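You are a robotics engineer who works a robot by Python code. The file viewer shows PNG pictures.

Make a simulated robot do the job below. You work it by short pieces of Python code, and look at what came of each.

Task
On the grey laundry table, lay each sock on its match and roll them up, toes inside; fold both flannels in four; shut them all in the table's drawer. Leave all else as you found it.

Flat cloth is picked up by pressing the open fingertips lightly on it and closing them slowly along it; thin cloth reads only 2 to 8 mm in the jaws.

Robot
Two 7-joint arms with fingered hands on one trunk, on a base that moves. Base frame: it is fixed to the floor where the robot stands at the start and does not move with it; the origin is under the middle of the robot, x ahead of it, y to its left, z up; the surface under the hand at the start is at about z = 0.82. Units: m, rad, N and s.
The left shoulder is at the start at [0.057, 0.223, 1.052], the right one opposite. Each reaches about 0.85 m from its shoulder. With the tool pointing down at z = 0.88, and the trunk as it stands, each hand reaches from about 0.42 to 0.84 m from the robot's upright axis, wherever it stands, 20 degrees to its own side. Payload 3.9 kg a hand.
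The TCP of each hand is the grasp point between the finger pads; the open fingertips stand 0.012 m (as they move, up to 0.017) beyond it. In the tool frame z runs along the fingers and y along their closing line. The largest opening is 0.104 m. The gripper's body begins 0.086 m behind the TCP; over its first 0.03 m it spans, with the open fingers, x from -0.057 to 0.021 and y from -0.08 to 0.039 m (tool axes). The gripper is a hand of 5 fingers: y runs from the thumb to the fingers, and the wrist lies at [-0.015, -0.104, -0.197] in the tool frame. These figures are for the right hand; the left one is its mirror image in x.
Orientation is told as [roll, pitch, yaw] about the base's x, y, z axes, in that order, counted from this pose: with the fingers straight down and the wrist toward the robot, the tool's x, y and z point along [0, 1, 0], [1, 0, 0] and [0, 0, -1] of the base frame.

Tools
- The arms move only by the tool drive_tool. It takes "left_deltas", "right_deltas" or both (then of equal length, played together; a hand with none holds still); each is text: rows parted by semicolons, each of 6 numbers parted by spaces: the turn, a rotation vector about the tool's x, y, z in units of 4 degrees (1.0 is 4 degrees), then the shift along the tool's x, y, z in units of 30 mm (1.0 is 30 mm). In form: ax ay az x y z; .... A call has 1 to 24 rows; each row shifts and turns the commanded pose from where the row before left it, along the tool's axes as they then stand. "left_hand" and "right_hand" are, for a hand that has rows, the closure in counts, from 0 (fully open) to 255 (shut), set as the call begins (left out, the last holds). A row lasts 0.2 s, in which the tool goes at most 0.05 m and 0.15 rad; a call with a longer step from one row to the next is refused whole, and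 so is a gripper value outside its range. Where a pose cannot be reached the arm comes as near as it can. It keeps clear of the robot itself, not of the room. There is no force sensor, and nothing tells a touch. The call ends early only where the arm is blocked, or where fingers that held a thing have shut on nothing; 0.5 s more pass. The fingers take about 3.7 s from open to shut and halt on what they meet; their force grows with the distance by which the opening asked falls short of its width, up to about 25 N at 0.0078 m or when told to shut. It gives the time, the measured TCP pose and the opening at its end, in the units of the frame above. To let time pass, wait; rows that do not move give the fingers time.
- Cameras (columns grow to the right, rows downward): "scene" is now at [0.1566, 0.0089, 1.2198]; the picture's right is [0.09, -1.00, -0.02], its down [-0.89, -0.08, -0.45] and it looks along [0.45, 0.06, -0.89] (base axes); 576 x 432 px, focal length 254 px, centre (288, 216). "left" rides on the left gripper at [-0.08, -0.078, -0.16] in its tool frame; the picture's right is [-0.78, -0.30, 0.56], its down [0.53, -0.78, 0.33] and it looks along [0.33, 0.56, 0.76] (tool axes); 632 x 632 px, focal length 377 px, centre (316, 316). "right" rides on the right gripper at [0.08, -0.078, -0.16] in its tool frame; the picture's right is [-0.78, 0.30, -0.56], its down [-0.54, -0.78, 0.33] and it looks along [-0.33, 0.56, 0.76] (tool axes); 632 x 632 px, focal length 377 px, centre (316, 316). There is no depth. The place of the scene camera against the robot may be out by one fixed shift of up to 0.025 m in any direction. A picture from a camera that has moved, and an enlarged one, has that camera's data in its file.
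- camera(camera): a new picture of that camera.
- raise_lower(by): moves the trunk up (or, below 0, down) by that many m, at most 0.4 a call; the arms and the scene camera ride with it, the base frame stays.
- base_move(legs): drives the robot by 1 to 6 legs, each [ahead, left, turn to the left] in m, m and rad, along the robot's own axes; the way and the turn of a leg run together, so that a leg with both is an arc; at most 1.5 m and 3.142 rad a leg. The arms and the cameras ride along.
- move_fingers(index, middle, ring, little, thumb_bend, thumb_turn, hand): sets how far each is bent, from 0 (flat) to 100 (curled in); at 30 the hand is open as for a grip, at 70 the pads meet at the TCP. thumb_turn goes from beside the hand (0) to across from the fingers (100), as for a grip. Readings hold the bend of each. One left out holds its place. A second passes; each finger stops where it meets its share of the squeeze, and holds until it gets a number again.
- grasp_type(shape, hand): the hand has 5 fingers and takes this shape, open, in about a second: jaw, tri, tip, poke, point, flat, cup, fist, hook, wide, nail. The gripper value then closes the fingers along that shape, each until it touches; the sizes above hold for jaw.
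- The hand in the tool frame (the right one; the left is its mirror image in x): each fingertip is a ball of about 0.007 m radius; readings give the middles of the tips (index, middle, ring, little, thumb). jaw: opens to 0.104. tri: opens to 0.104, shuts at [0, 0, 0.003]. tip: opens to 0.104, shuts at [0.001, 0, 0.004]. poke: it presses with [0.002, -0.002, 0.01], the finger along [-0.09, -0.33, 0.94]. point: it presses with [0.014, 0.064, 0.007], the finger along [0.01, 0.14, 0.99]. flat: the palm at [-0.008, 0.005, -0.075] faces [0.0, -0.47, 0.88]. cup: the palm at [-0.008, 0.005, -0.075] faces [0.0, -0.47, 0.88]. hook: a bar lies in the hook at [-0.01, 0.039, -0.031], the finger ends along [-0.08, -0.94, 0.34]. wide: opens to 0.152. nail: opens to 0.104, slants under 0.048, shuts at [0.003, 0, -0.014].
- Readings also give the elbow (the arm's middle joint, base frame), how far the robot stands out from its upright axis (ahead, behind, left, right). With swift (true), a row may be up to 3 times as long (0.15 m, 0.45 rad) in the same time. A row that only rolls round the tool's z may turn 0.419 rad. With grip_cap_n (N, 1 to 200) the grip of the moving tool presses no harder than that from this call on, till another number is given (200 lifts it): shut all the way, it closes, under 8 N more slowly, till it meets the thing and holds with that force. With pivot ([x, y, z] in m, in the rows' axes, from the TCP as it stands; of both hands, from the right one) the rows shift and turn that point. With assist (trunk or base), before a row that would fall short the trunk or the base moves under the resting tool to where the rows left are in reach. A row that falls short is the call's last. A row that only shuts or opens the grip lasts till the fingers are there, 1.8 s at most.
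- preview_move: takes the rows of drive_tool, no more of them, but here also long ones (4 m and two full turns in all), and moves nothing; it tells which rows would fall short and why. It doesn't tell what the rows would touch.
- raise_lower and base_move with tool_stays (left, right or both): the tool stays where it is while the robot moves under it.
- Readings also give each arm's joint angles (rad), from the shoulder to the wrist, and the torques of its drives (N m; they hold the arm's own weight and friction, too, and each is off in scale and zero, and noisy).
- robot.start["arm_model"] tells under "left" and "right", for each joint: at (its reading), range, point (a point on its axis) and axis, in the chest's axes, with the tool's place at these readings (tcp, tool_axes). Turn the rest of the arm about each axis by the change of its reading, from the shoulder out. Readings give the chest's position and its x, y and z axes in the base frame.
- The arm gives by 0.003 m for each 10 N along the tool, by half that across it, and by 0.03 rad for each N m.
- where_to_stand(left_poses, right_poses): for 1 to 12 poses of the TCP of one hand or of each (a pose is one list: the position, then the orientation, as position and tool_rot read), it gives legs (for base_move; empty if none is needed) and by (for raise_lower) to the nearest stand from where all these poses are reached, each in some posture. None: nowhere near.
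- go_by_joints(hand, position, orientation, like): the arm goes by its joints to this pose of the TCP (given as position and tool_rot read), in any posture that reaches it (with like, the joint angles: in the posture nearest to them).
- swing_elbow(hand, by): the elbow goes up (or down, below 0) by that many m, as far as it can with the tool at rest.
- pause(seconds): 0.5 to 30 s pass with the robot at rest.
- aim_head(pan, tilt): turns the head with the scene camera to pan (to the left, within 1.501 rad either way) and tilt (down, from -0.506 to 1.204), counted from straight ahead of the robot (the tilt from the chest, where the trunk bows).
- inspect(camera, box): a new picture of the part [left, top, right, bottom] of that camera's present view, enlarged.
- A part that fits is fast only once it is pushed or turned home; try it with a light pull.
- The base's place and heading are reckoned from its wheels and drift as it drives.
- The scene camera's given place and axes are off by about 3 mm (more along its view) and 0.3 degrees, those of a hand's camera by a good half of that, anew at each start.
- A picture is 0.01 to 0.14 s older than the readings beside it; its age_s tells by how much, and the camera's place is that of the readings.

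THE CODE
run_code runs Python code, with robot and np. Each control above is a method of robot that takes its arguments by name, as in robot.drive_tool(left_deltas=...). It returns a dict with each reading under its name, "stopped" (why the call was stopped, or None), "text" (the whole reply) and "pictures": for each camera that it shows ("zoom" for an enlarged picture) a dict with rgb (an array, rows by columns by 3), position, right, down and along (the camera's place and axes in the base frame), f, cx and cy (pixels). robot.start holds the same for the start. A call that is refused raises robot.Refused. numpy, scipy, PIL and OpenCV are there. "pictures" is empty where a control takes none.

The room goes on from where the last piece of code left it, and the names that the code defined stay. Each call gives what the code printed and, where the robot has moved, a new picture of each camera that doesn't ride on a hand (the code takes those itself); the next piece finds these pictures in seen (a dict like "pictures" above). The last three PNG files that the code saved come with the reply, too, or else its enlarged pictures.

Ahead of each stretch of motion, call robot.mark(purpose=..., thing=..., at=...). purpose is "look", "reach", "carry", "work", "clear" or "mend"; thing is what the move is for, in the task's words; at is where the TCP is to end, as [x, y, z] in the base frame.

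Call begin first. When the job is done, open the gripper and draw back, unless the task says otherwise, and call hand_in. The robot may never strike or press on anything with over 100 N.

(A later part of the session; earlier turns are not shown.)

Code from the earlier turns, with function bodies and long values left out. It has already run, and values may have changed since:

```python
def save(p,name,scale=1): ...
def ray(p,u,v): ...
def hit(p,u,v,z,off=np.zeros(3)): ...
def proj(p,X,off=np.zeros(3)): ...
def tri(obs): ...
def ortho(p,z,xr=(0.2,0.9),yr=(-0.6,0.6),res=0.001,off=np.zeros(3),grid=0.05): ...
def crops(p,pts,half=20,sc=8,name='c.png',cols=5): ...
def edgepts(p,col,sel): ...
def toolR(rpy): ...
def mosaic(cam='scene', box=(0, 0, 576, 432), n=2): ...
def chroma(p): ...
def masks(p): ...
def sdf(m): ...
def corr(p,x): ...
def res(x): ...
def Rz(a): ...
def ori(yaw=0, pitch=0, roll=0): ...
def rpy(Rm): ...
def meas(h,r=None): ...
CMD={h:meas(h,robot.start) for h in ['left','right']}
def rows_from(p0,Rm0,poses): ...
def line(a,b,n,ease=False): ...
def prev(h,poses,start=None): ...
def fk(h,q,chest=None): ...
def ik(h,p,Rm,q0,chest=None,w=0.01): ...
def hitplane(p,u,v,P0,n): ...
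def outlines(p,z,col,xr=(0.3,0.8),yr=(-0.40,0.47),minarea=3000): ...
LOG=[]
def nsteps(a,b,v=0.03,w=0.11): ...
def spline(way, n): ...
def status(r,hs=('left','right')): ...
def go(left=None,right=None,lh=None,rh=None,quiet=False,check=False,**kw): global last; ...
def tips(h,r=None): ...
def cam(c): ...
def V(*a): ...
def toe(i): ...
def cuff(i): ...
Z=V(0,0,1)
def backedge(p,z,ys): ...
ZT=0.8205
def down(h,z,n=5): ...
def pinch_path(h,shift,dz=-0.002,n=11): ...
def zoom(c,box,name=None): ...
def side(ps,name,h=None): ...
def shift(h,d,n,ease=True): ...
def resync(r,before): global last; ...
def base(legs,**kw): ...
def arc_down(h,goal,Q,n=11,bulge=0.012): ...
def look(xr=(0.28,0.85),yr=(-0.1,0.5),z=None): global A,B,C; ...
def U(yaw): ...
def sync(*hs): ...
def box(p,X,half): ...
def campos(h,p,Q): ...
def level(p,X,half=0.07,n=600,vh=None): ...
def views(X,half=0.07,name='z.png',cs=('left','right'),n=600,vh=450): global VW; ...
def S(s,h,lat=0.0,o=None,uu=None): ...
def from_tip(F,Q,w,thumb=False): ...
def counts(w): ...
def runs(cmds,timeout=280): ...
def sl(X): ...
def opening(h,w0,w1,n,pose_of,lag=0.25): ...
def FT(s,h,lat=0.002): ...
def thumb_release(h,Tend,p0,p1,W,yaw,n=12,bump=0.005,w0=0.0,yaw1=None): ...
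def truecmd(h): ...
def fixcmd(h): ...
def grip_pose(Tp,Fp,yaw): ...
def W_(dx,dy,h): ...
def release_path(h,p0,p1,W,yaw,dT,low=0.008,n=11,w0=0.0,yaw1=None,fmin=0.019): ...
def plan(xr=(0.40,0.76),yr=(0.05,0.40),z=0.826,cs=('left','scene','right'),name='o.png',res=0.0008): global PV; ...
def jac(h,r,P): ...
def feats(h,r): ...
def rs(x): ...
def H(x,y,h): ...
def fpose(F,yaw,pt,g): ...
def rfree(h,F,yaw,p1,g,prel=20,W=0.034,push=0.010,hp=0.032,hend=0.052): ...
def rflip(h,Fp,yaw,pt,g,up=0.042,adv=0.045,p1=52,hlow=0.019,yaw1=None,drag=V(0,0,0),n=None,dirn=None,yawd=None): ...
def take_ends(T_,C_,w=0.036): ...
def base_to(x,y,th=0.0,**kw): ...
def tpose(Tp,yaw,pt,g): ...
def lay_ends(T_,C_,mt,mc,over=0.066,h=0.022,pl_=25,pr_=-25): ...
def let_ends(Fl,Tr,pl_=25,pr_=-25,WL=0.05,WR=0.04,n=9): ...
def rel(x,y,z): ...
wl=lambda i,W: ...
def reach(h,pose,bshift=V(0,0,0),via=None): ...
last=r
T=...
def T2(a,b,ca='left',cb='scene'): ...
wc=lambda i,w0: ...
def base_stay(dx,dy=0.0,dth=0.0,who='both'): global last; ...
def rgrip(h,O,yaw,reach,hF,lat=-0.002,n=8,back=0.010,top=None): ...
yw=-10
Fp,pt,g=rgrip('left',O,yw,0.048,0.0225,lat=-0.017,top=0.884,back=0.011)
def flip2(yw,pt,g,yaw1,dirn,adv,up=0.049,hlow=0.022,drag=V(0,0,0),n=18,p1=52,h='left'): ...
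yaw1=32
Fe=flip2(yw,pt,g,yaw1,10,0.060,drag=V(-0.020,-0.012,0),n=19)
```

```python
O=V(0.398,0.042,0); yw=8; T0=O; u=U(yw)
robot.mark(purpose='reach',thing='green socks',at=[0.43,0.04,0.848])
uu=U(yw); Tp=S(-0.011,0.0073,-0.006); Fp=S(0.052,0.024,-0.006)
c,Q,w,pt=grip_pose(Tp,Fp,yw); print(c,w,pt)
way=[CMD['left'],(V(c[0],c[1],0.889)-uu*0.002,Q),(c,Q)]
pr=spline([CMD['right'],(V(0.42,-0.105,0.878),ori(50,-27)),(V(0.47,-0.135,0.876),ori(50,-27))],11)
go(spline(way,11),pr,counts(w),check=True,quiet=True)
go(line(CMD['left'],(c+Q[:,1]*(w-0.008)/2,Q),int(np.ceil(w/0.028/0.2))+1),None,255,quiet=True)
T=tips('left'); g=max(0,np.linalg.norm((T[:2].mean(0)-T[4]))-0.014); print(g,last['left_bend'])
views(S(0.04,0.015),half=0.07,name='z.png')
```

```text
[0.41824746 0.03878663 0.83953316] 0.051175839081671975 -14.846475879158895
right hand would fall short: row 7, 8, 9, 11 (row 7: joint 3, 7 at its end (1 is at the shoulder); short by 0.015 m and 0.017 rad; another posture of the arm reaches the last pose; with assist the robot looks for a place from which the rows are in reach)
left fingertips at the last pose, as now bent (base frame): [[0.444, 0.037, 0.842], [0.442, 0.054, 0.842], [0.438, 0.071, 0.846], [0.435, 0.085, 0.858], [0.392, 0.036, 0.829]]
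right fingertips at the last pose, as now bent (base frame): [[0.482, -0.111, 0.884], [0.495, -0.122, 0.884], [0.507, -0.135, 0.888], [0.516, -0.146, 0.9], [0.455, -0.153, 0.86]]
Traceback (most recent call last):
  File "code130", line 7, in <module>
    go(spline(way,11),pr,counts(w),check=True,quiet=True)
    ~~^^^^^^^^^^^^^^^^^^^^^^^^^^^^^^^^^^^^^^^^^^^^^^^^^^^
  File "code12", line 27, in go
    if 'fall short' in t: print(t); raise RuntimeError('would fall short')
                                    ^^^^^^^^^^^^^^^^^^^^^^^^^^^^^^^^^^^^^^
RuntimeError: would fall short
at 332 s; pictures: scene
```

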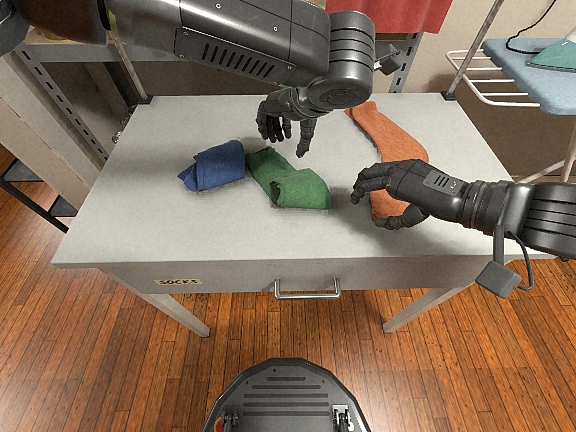

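```python
pr=spline([CMD['right'],(V(0.41,-0.085,0.878),ori(48,-25)),(V(0.455,-0.105,0.877),ori(46,-23))],11)
go(spline(way,11),pr,counts(w),check=True,quiet=True)
go(line(CMD['left'],(c+Q[:,1]*(w-0.008)/2,Q),int(np.ceil(w/0.028/0.2))+1),None,255,quiet=True)
T=tips('left'); g=max(0,np.linalg.norm((T[:2].mean(0)-T[4]))-0.014); print(g,last['left_bend'])
views(S(0.04,0.015),half=0.07,name='z.png')
```

```text
0.006728060690764112 [68.0, 71.0, 71.0, 72.0, 65.0, 100.0]
at 338 s; pictures: scene, z.png
```

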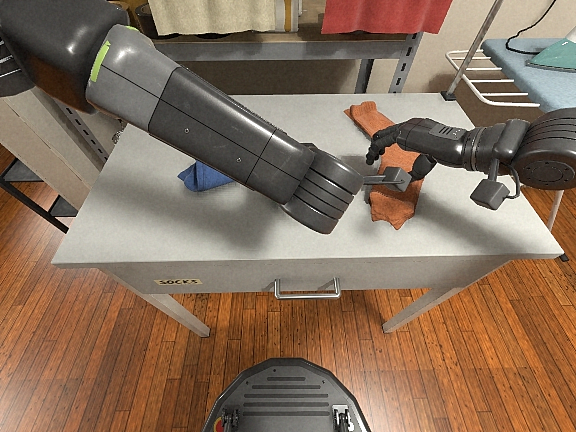

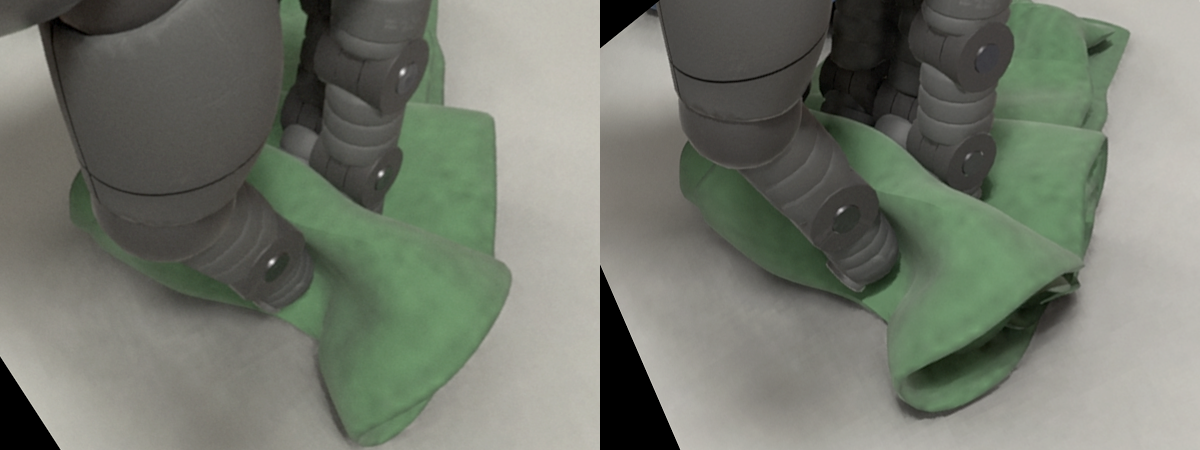

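```python
robot.mark(purpose='work',thing='green socks',at=[0.49,0.05,0.852])
yaw1=40
Fe=flip2(yw,pt,g,yaw1,23,0.076,up=0.052,hlow=0.0225,drag=V(-0.030,-0.018,0),n=20)
print(Fe,last['left_bend'])
views(V(0.46,0.05,0.84),half=0.07,name='z0.png')
plan(xr=(0.33,0.63),yr=(-0.07,0.18),z=0.83,cs=('left','scene'),res=0.0005)
```

```text
[0.48980546 0.05492323 0.843     ] [69.0, 71.0, 72.0, 72.0, 66.0, 100.0]
at 343 s; pictures: scene, z0.png, o.png
```

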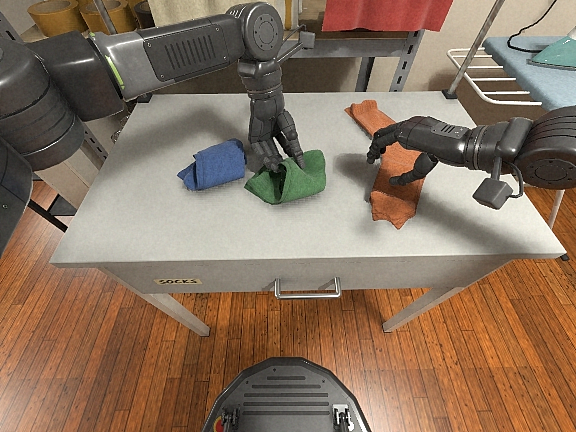

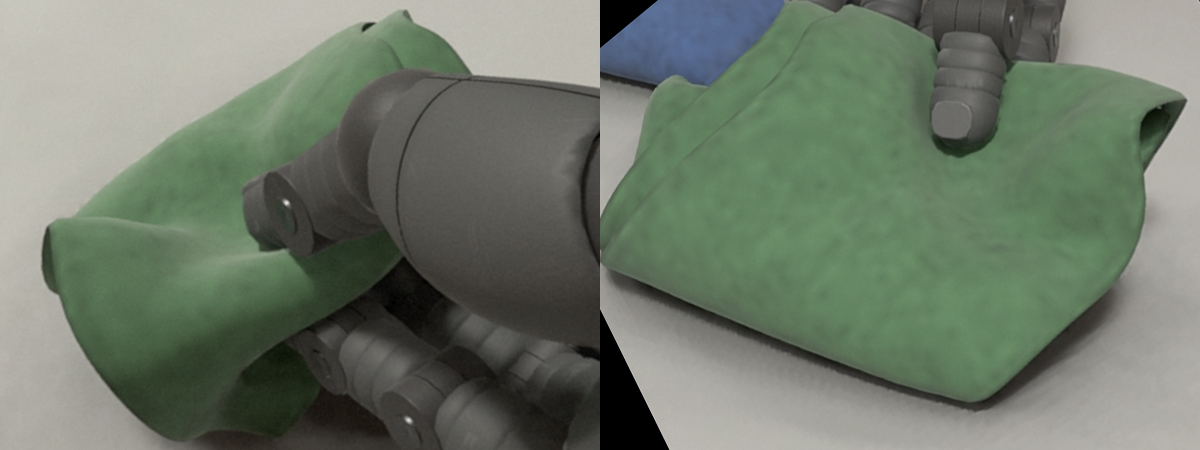

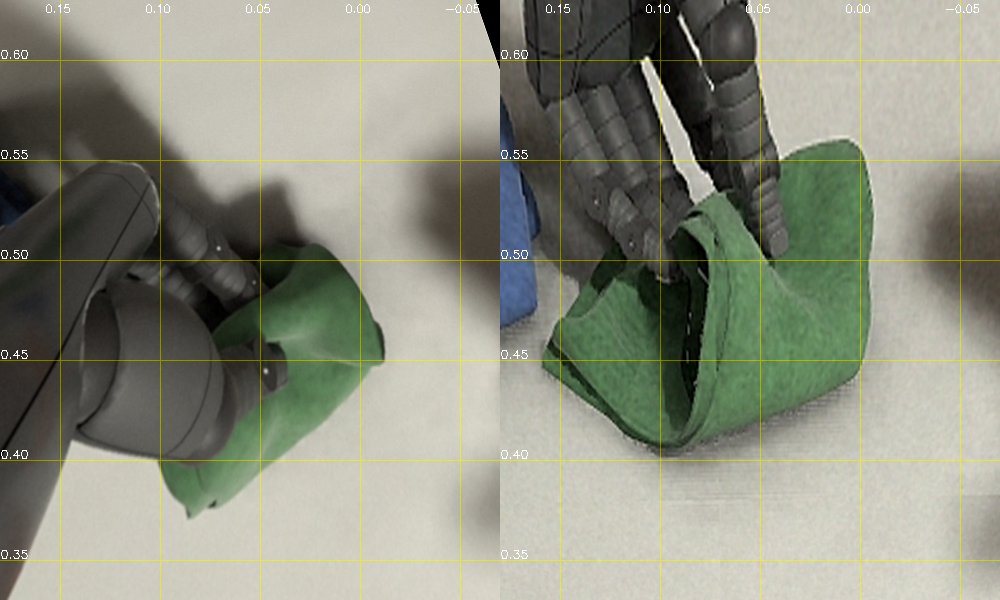

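```python
robot.mark(purpose='work',thing='green socks',at=[0.47,0.105,0.858])
way=[CMD['left'],fpose(H(0.484,0.072,0.040),48,46,g),fpose(H(0.472,0.098,0.040),58,43,g),fpose(H(0.466,0.110,0.032),64,42,g)]
go(spline(way,8),check=True,quiet=True)
print(last['left_bend'],last['left_joint angles'])
views(V(0.45,0.08,0.84),half=0.08,name='z0.png')
plan(xr=(0.33,0.63),yr=(-0.04,0.24),z=0.83,cs=('left','scene'),res=0.0005)
```

```text
[68.0, 71.0, 72.0, 72.0, 66.0, 100.0] [1.932, 0.428, -1.765, 1.534, 1.826, -1.417, 2.168]
at 347 s; pictures: scene, z0.png, o.png
```

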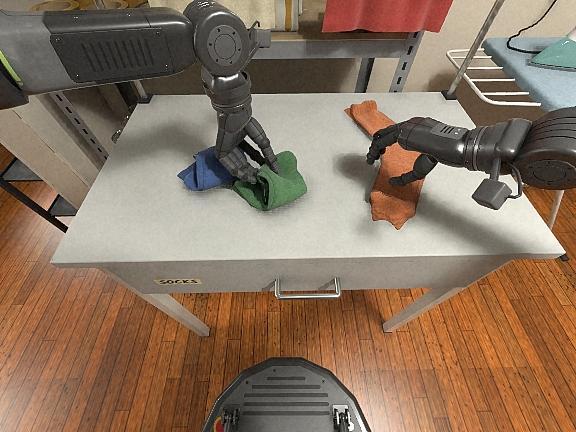

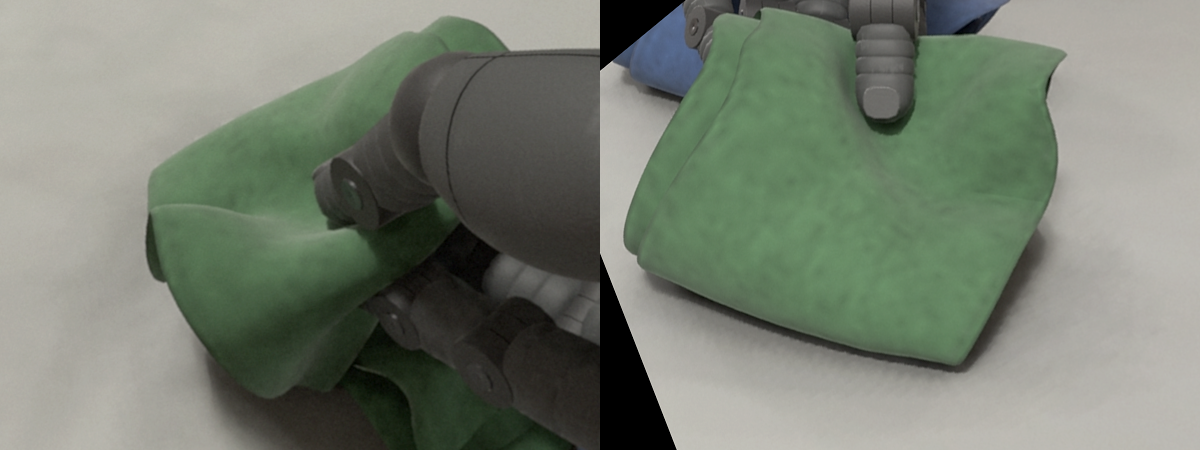

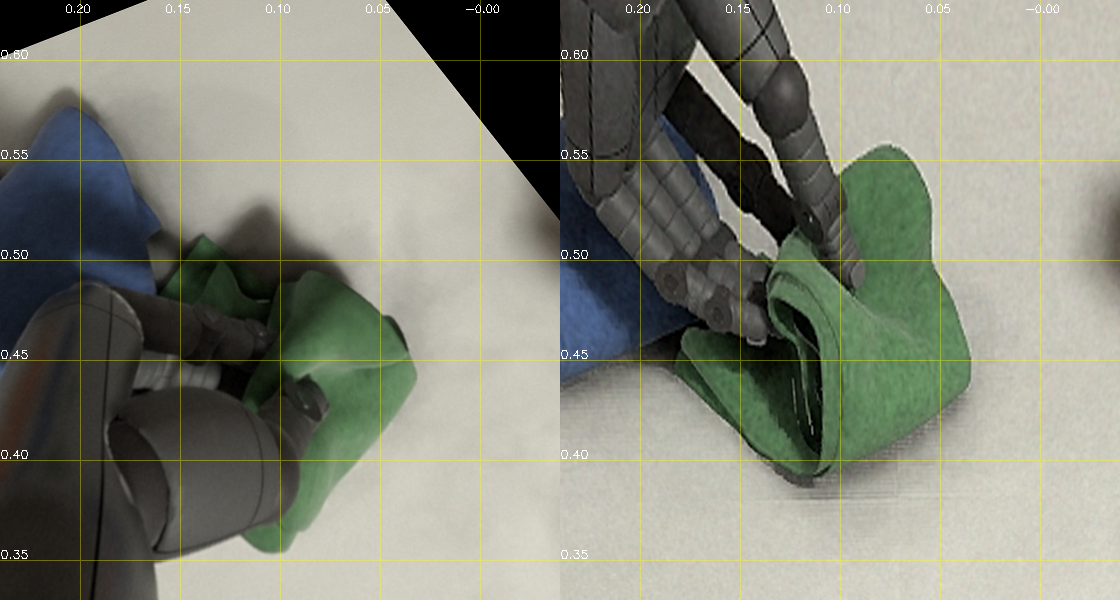

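```python
yaw1=62; Fe=H(0.480,0.127,0.024)
go(spline([CMD['left'],fpose(H(0.474,0.120,0.031),63,46,g),fpose(Fe,yaw1,49,g)],5),check=True,quiet=True)
views(V(0.46,0.10,0.84),half=0.08,name='z0.png')
plan(xr=(0.33,0.63),yr=(-0.0,0.28),z=0.83,cs=('left','scene'),res=0.0005)
print(tips('left').round(3))
```

```text
[[0.482 0.121 0.848]
 [0.465 0.13  0.85 ]
 [0.454 0.138 0.854]
 [0.446 0.154 0.862]
 [0.471 0.113 0.864]]
at 353 s; pictures: scene, z0.png, o.png
```

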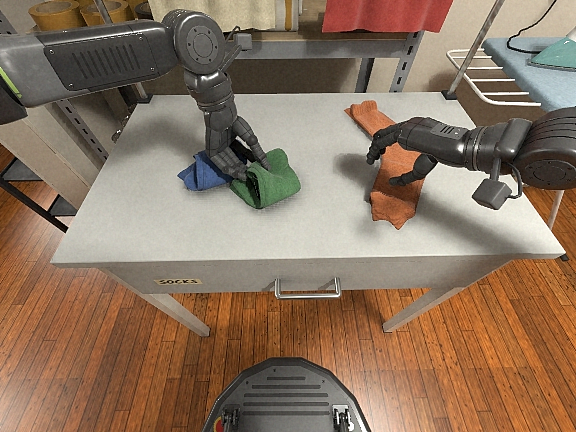

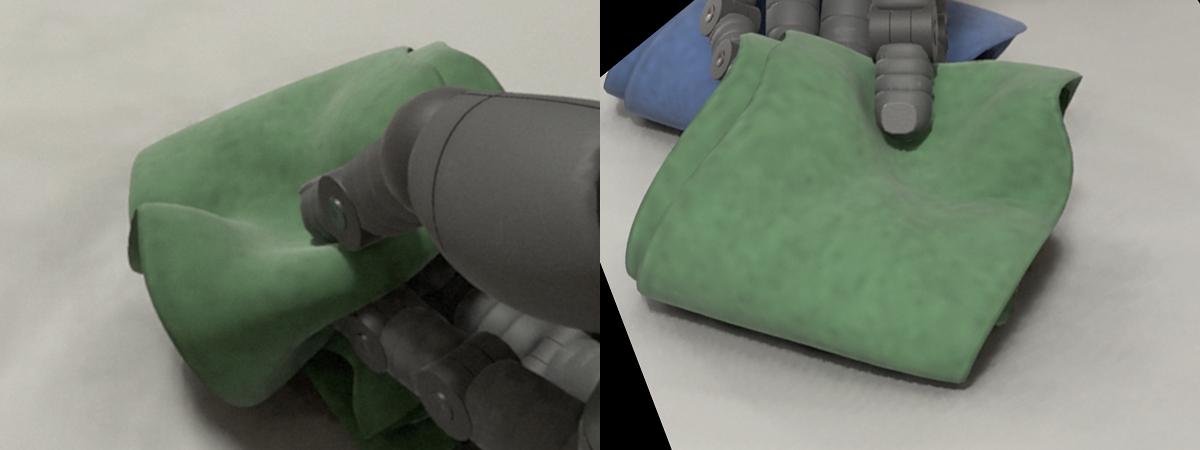

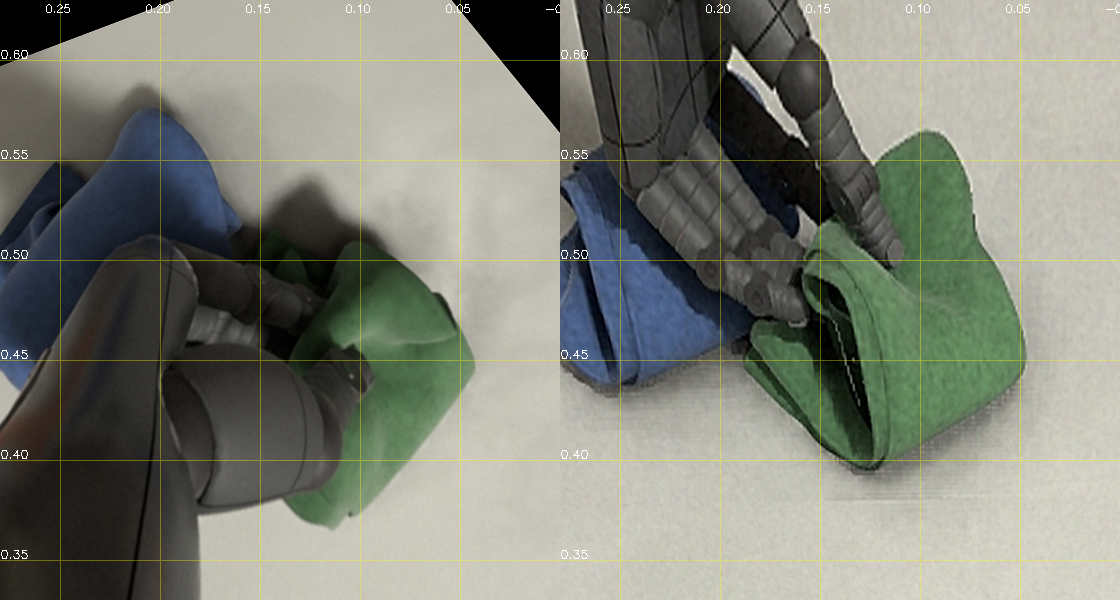

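```python
robot.mark(purpose='clear',thing='green socks',at=[0.485,0.14,0.89])
P=release_path('left',49,-4,0.040,62,U(62)*0.002+Z*0.022,low=0.012,n=11,w0=g,fmin=0.028)
go(P,None,counts(0.040),check=True,quiet=True)
views(V(0.46,0.10,0.84),half=0.08,name='z0.png')
plan(xr=(0.33,0.63),yr=(-0.0,0.32),z=0.83,cs=('left','scene'),res=0.0005)
```

```text
at 356 s; pictures: scene, z0.png, o.png
```

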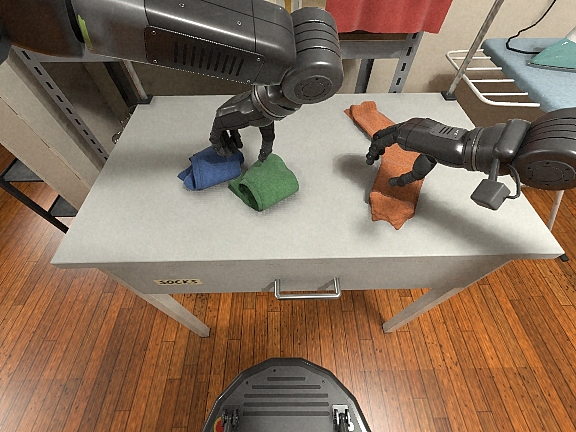

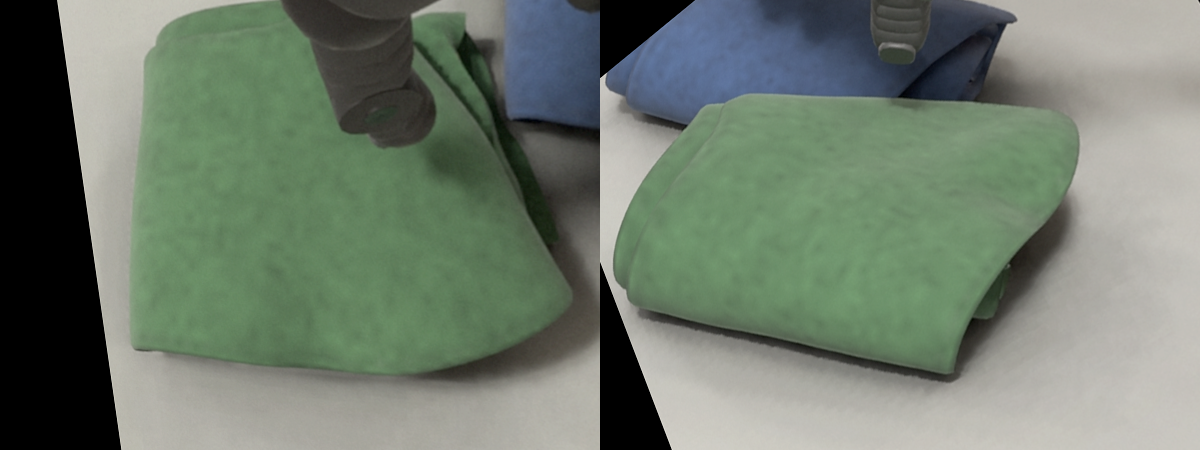

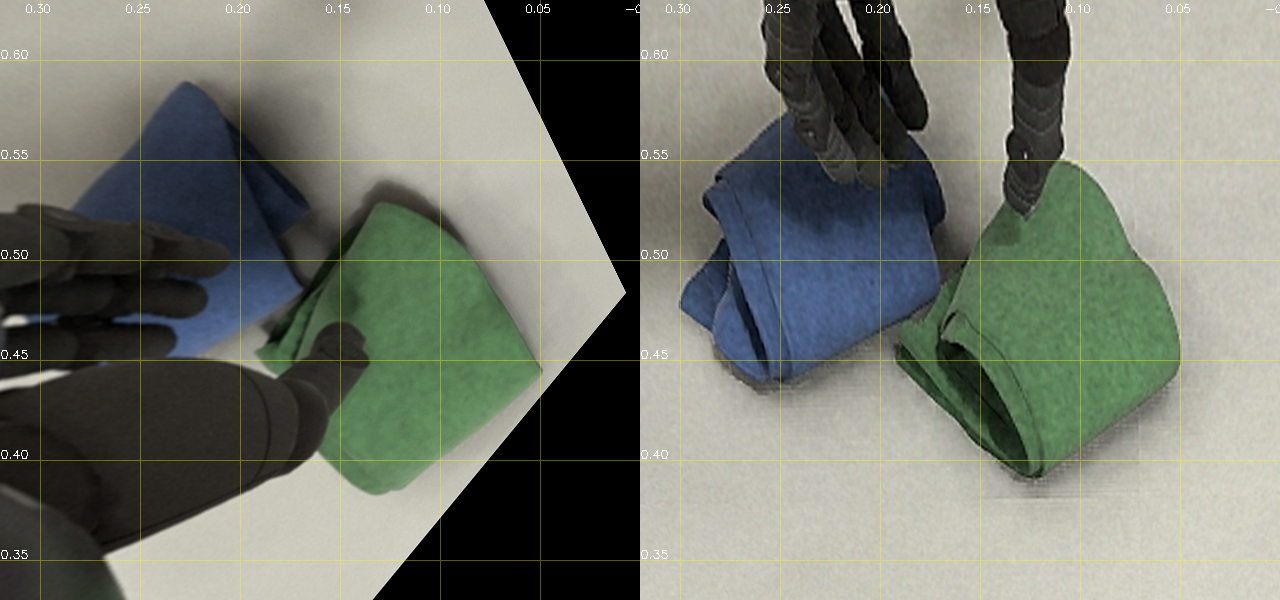

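```python
print(tips('left').round(3)[:,2],tips('right').round(3)[:,2])
robot.mark(purpose='reach',thing='orange socks',at=[0.385,-0.12,0.84])
base_to(-0.168,-0.160,0.012)
plan(xr=(0.27,0.78),yr=(-0.32,0.02),z=0.826,cs=('left','scene','right'),res=0.0007)
status(last)
```

```text
[0.889 0.889 0.891 0.905 0.885] [0.883 0.883 0.887 0.9   0.862]
base [-0.1643, -0.1657, 0.016] None [0.3657, -0.095, 0.8915] [0.3339, -0.3437, 0.8764]
left pos [ 0.3657 -0.095   0.8915] err mm [ 0.4  1.1 -0.2] rot err deg 0.32 rpy [ 0.  -4.2 61.7] w 0.0409 bend [55.0, 55.0, 54.0, 55.0, 54.0, 100.0] q [2.149, 0.106, -2.005, 1.559, 1.517, -1.745, 2.391] tq [17.96, 1.59, 4.92, -3.31, -0.71, -0.45, 0.07]
right pos [ 0.3339 -0.3437  0.8764] err mm [ 0.4 -0.5 -0.5] rot err deg 0.13 rpy [ -0.1 -23.1  45.9] w 0.0402 bend [55.0, 55.0, 55.0, 55.0, 55.0, 100.0] q [2.213, 1.204, -2.251, 2.128, -1.82, 0.251, -2.843] tq [13.52, -4.76, 5.01, -1.04, -0.13, -0.84, 0.15]
at 358 s; pictures: scene, o.png
```

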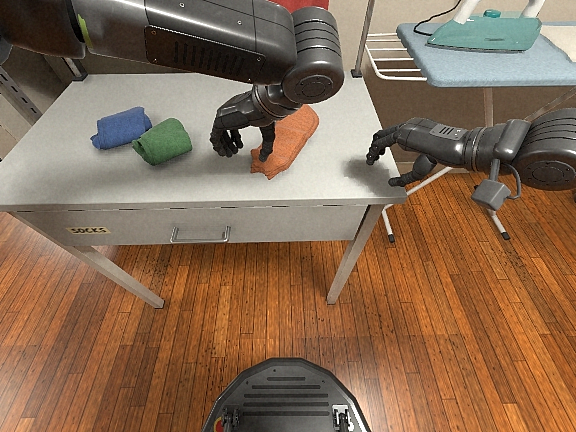

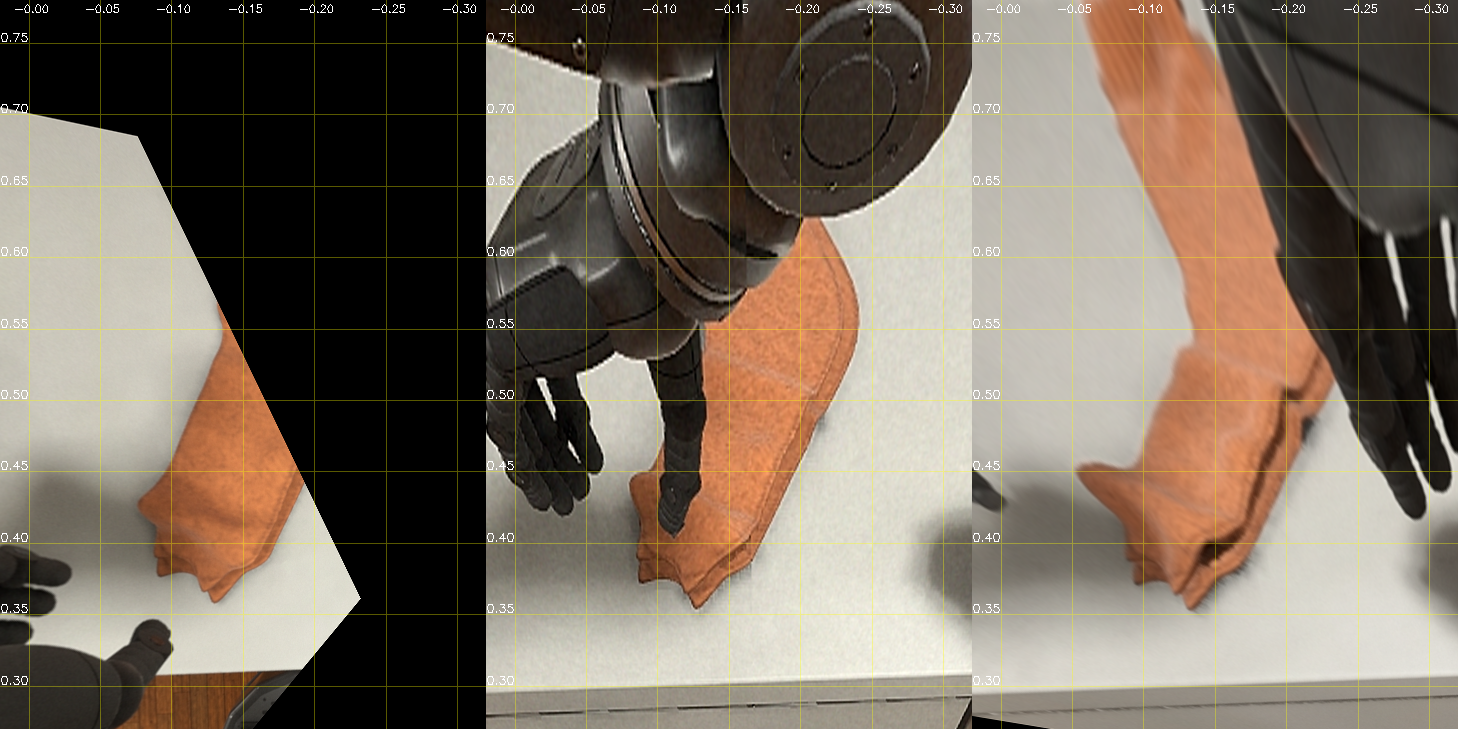

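```python
yw=-26; T0=V(0.376,-0.108,0); u=U(yw); g0=0.068
Fp=S(0.050,0.0102,-0.008)
e=fpose(Fp,yw,7,g0)
robot.mark(purpose='reach',thing='orange socks',at=[float(x) for x in e[0]])
way=[CMD['left'],(V(e[0][0]-0.004,e[0][1]+0.004,0.874),ori(-14,4)),(e[0]+Z*0.016,ori(-25,7)),e]
go(spline(way,16),None,counts(g0),check=True,quiet=True)
print(tips('left').round(4),last['left_width'])
robot.mark(purpose='work',thing='orange socks',at=[float(e[0][0]-0.086),float(e[0][1]+0.012),float(e[0][2])])
go(shift('left',V(-0.084,0.012,0),9),check=True,quiet=True)
print(tips('left').round(4))
views(V(0.30,-0.11,0.82),half=0.05,name='z.png',cs=('left','scene'),n=600,vh=600)
side([cam('left'),cam('right')],'lr.png')
```

```text
[[ 0.4153 -0.1402  0.831 ]
 [ 0.4228 -0.1247  0.831 ]
 [ 0.4291 -0.1101  0.8339]
 [ 0.4416 -0.0986  0.8479]
 [ 0.3443 -0.0984  0.8417]] 0.0661
[[ 0.3318 -0.1279  0.8294]
 [ 0.3394 -0.113   0.8307]
 [ 0.3457 -0.0984  0.8336]
 [ 0.3582 -0.0868  0.8477]
 [ 0.2608 -0.0869  0.8411]]
at 364 s; pictures: scene, z.png, lr.png
```

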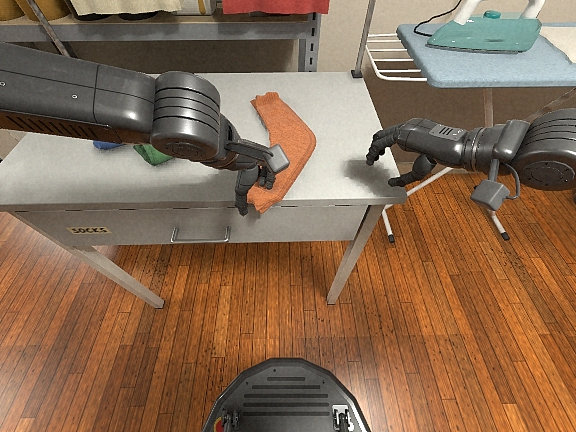

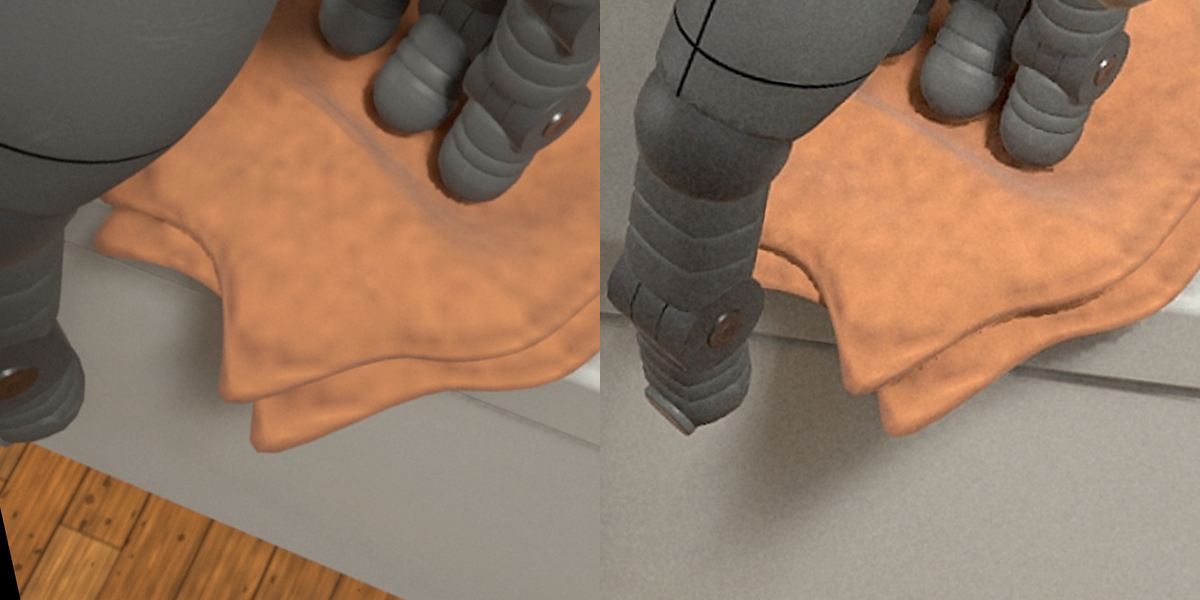

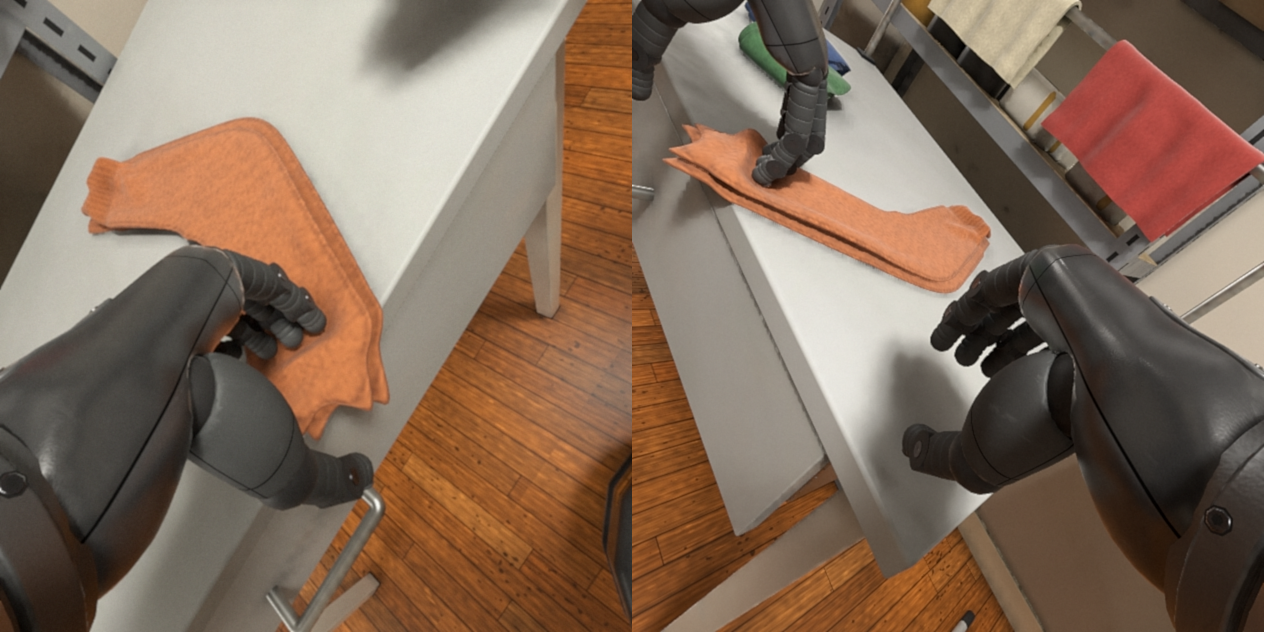

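```python
for n,a,b in [('lower tip',(262,450),(294,435)),('top tip',(228,401),(253,392)),('lower notch',(190,275),(200,295)),('top notch',(195,235),(200,260)),('index',(478,160),(440,125))]:
    X,e=T2(a,b); print(n,X.round(4),np.round(e,4),'h',round(X[2]-ZT,4))
Zr=zoom('right',(10,100,170,260)); save(Zr,'z0.png')
for n,X in [('edge',V(0.3055,-0.16,ZT)),('edge',V(0.3065,-0.19,ZT))]: print(n,proj(Zr,X).round(0))
VW['r']=Zr
```

```text
lower tip [ 0.2746 -0.1148  0.817 ] [0.0007 0.0007] h -0.0035
top tip [ 0.278  -0.1073  0.8221] [0.0007 0.0007] h 0.0016
lower notch [ 0.2926 -0.0943  0.8273] [0.0007 0.0007] h 0.0068
top notch [ 0.2978 -0.0929  0.8303] [0.0011 0.0011] h 0.0098
index [ 0.3255 -0.1288  0.8397] [0.0002 0.0002] h 0.0192
edge [363. 432.]
edge [424. 557.]
at 364 s; pictures: z0.png
```

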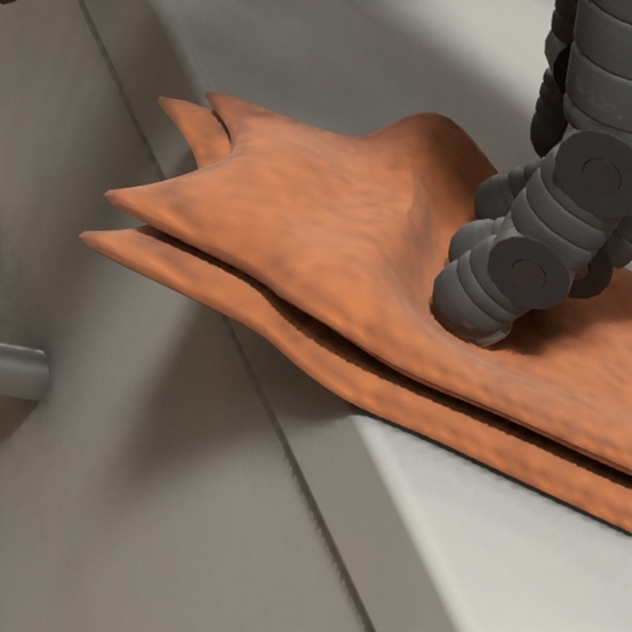

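```python
p,Q=CMD['left']; g0=0.0665; F0=p+Q@V(0,g0/2+0.007,0.004); print(F0)
robot.mark(purpose='reach',thing='orange socks',at=[0.302,-0.116,0.836])
ez=lambda t:0.5*t+0.5*(3*t*t-2*t**3)
A=[fpose(F0+V(-0.001,-0.002,0.0008)*i/9,-26,7-49*ez(i/9),g0) for i in range(1,10)]
go(A,check=True,quiet=True)
print(tips('left').round(4))
views(V(0.29,-0.11,0.81),half=0.06,name='z0.png',cs=('left','right'),n=600,vh=600)
```

```text
[ 0.33276366 -0.12478258  0.8307914 ]
[[ 0.3299 -0.1302  0.8319]
 [ 0.3381 -0.1145  0.8318]
 [ 0.3429 -0.0986  0.8349]
 [ 0.3432 -0.0812  0.8462]
 [ 0.2772 -0.0968  0.776 ]]
at 366 s; pictures: scene, z0.png
```

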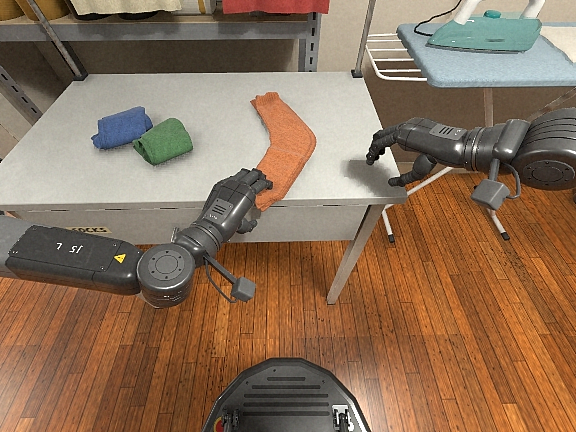

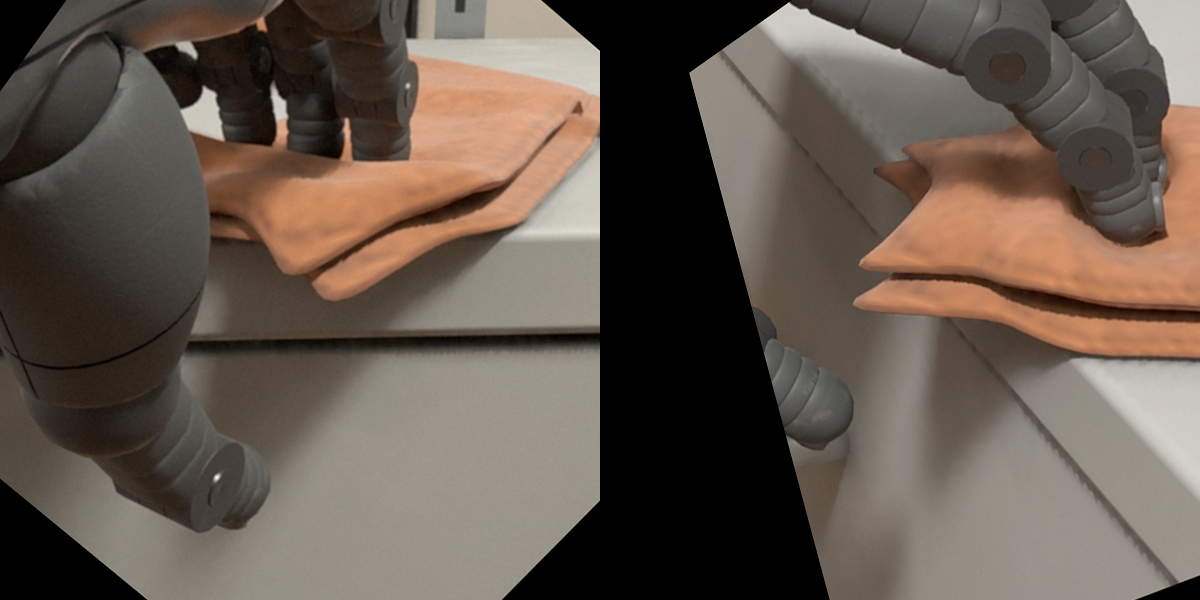

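```python
Tt=[H(0.279,-0.099,-0.038),H(0.285,-0.105,-0.031),H(0.291,-0.110,-0.025),H(0.2945,-0.113,-0.019),H(0.295,-0.114,-0.013),H(0.295,-0.114,-0.008),H(0.2955,-0.114,-0.003)]+[H(0.2955+0.003*k/6,-0.114-0.0015*k/6,-0.003+0.012*(k/6)**0.8) for k in range(1,7)]
P=[tpose(Tt[i-1],-26,-42+4*i/13,wc(i,g0)) for i in range(1,14)]
go(P,None,255,check=True)
print(tips('left').round(4))
views(V(0.30,-0.115,0.83),half=0.05,name='z.png',cs=('left','right'),n=600,vh=500)
plan(xr=(0.25,0.72),yr=(-0.28,-0.0),z=0.826,cs=('scene','right'),res=0.0006)
```

```text
left pos [ 0.3038 -0.1152  0.8372] err mm [ 0.6  2.6 -0.2] rot err deg 0.21 rpy [  0.2 -38.1 -26.2] w 0.0 bend [68.0, 70.0, 72.0, 71.0, 70.0, 100.0] q [1.634, 0.777, -1.983, 2.367, -0.244, -1.148, 1.759] tq [13.31, -0.75, 5.73, 1.36, -1.03, -0.2, 0.09]
[[ 0.306  -0.1236  0.836 ]
 [ 0.3149 -0.1091  0.8365]
 [ 0.3165 -0.0916  0.8363]
 [ 0.3184 -0.0747  0.8487]
 [ 0.2989 -0.113   0.8272]]
at 370 s; pictures: scene, z.png, o.png
```

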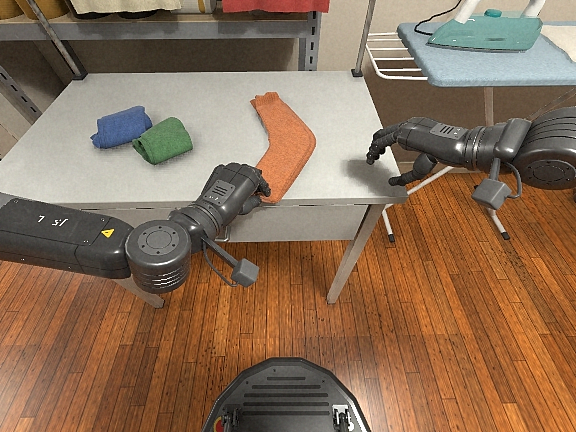

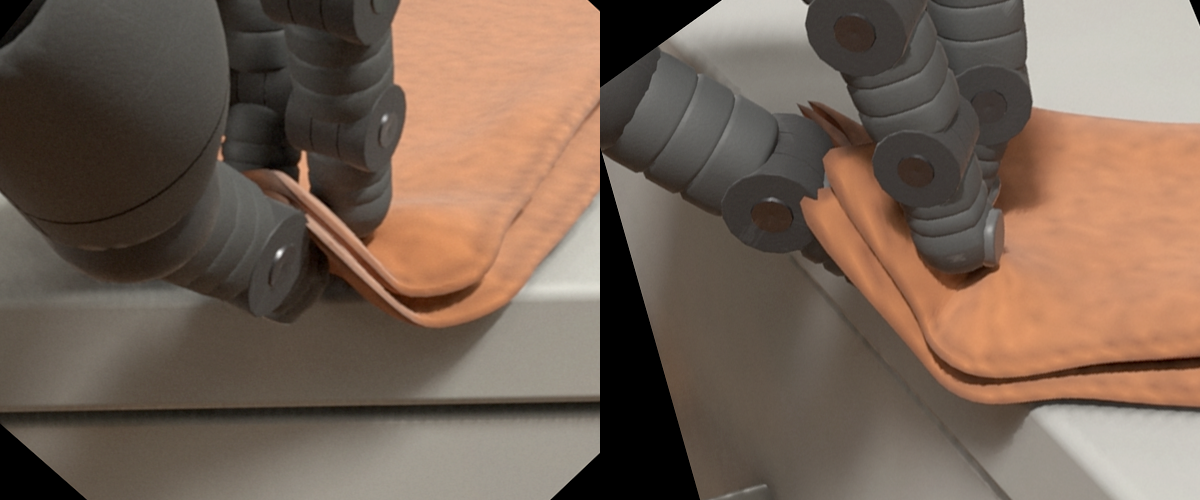

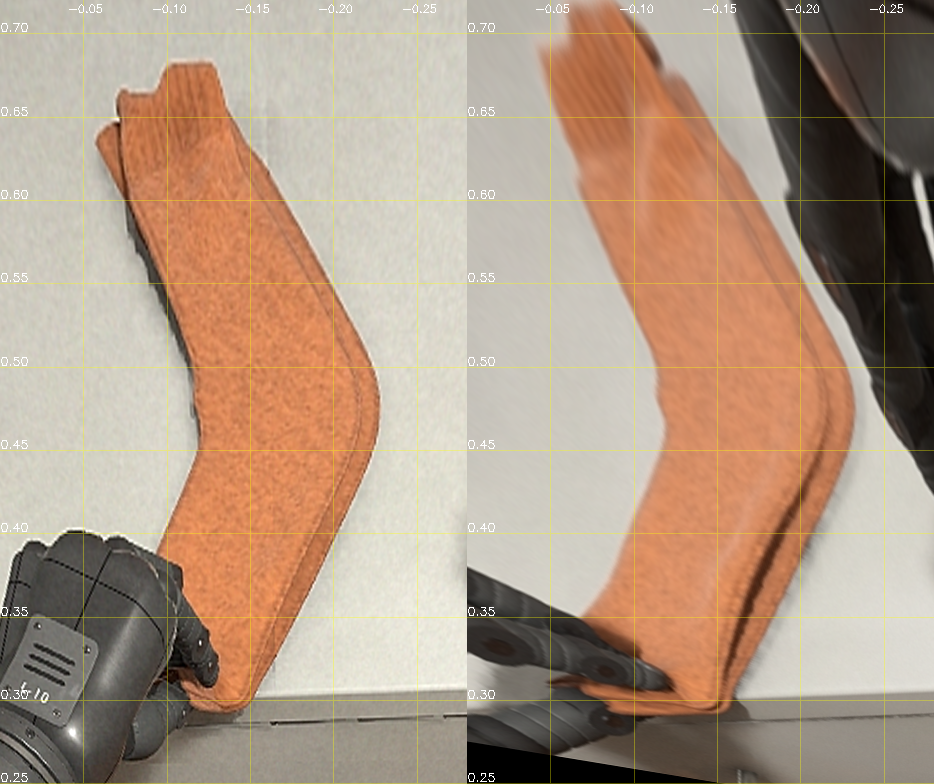

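```python
p,Q=CMD['left']; g=0.002; F0=p+Q@V(0,g/2+0.007,0.004); print(F0)
uu=U(-25); B_=V(F0[0],F0[1]+0.002,ZT); T0=V(0.319,-0.112,0); u=U(-26); yw=-26
way=[CMD['left'],fpose(B_+uu*0.004+Z*0.038,-26,-14,g),fpose(B_+uu*0.030+Z*0.047,-25,16,g),fpose(B_+uu*0.056+Z*0.034,-24,40,g),fpose(B_+uu*0.064+Z*0.0215,-24,46,g)]
robot.mark(purpose='work',thing='orange socks',at=[float(x) for x in way[-1][0]])
go(spline(way,16),check=True,quiet=True)
print([sl(x) for x in tips('left')],last['left_bend'])
views(S(0.04,0.015),half=0.06,name='z0.png')
P=release_path('left',46,-5,0.036,-24,-u*0.010+Z*0.014,low=0.010,n=10)
go(P,None,counts(0.036),check=True,quiet=True)
views(S(0.04,0.015),half=0.06,name='z.png')
plan(xr=(0.27,0.70),yr=(-0.26,-0.02),z=0.83,cs=('left','scene'),res=0.0006)
```

```text
[ 0.31109376 -0.12164239  0.83917823]
[array([ 0.058, -0.014,  0.023]), array([0.057, 0.004, 0.024]), array([0.056, 0.02 , 0.029]), array([0.066, 0.036, 0.037]), array([ 0.049, -0.008,  0.033])] [68.0, 71.0, 72.0, 72.0, 70.0, 100.0]
at 377 s; pictures: scene, z0.png, z.png, o.png
```

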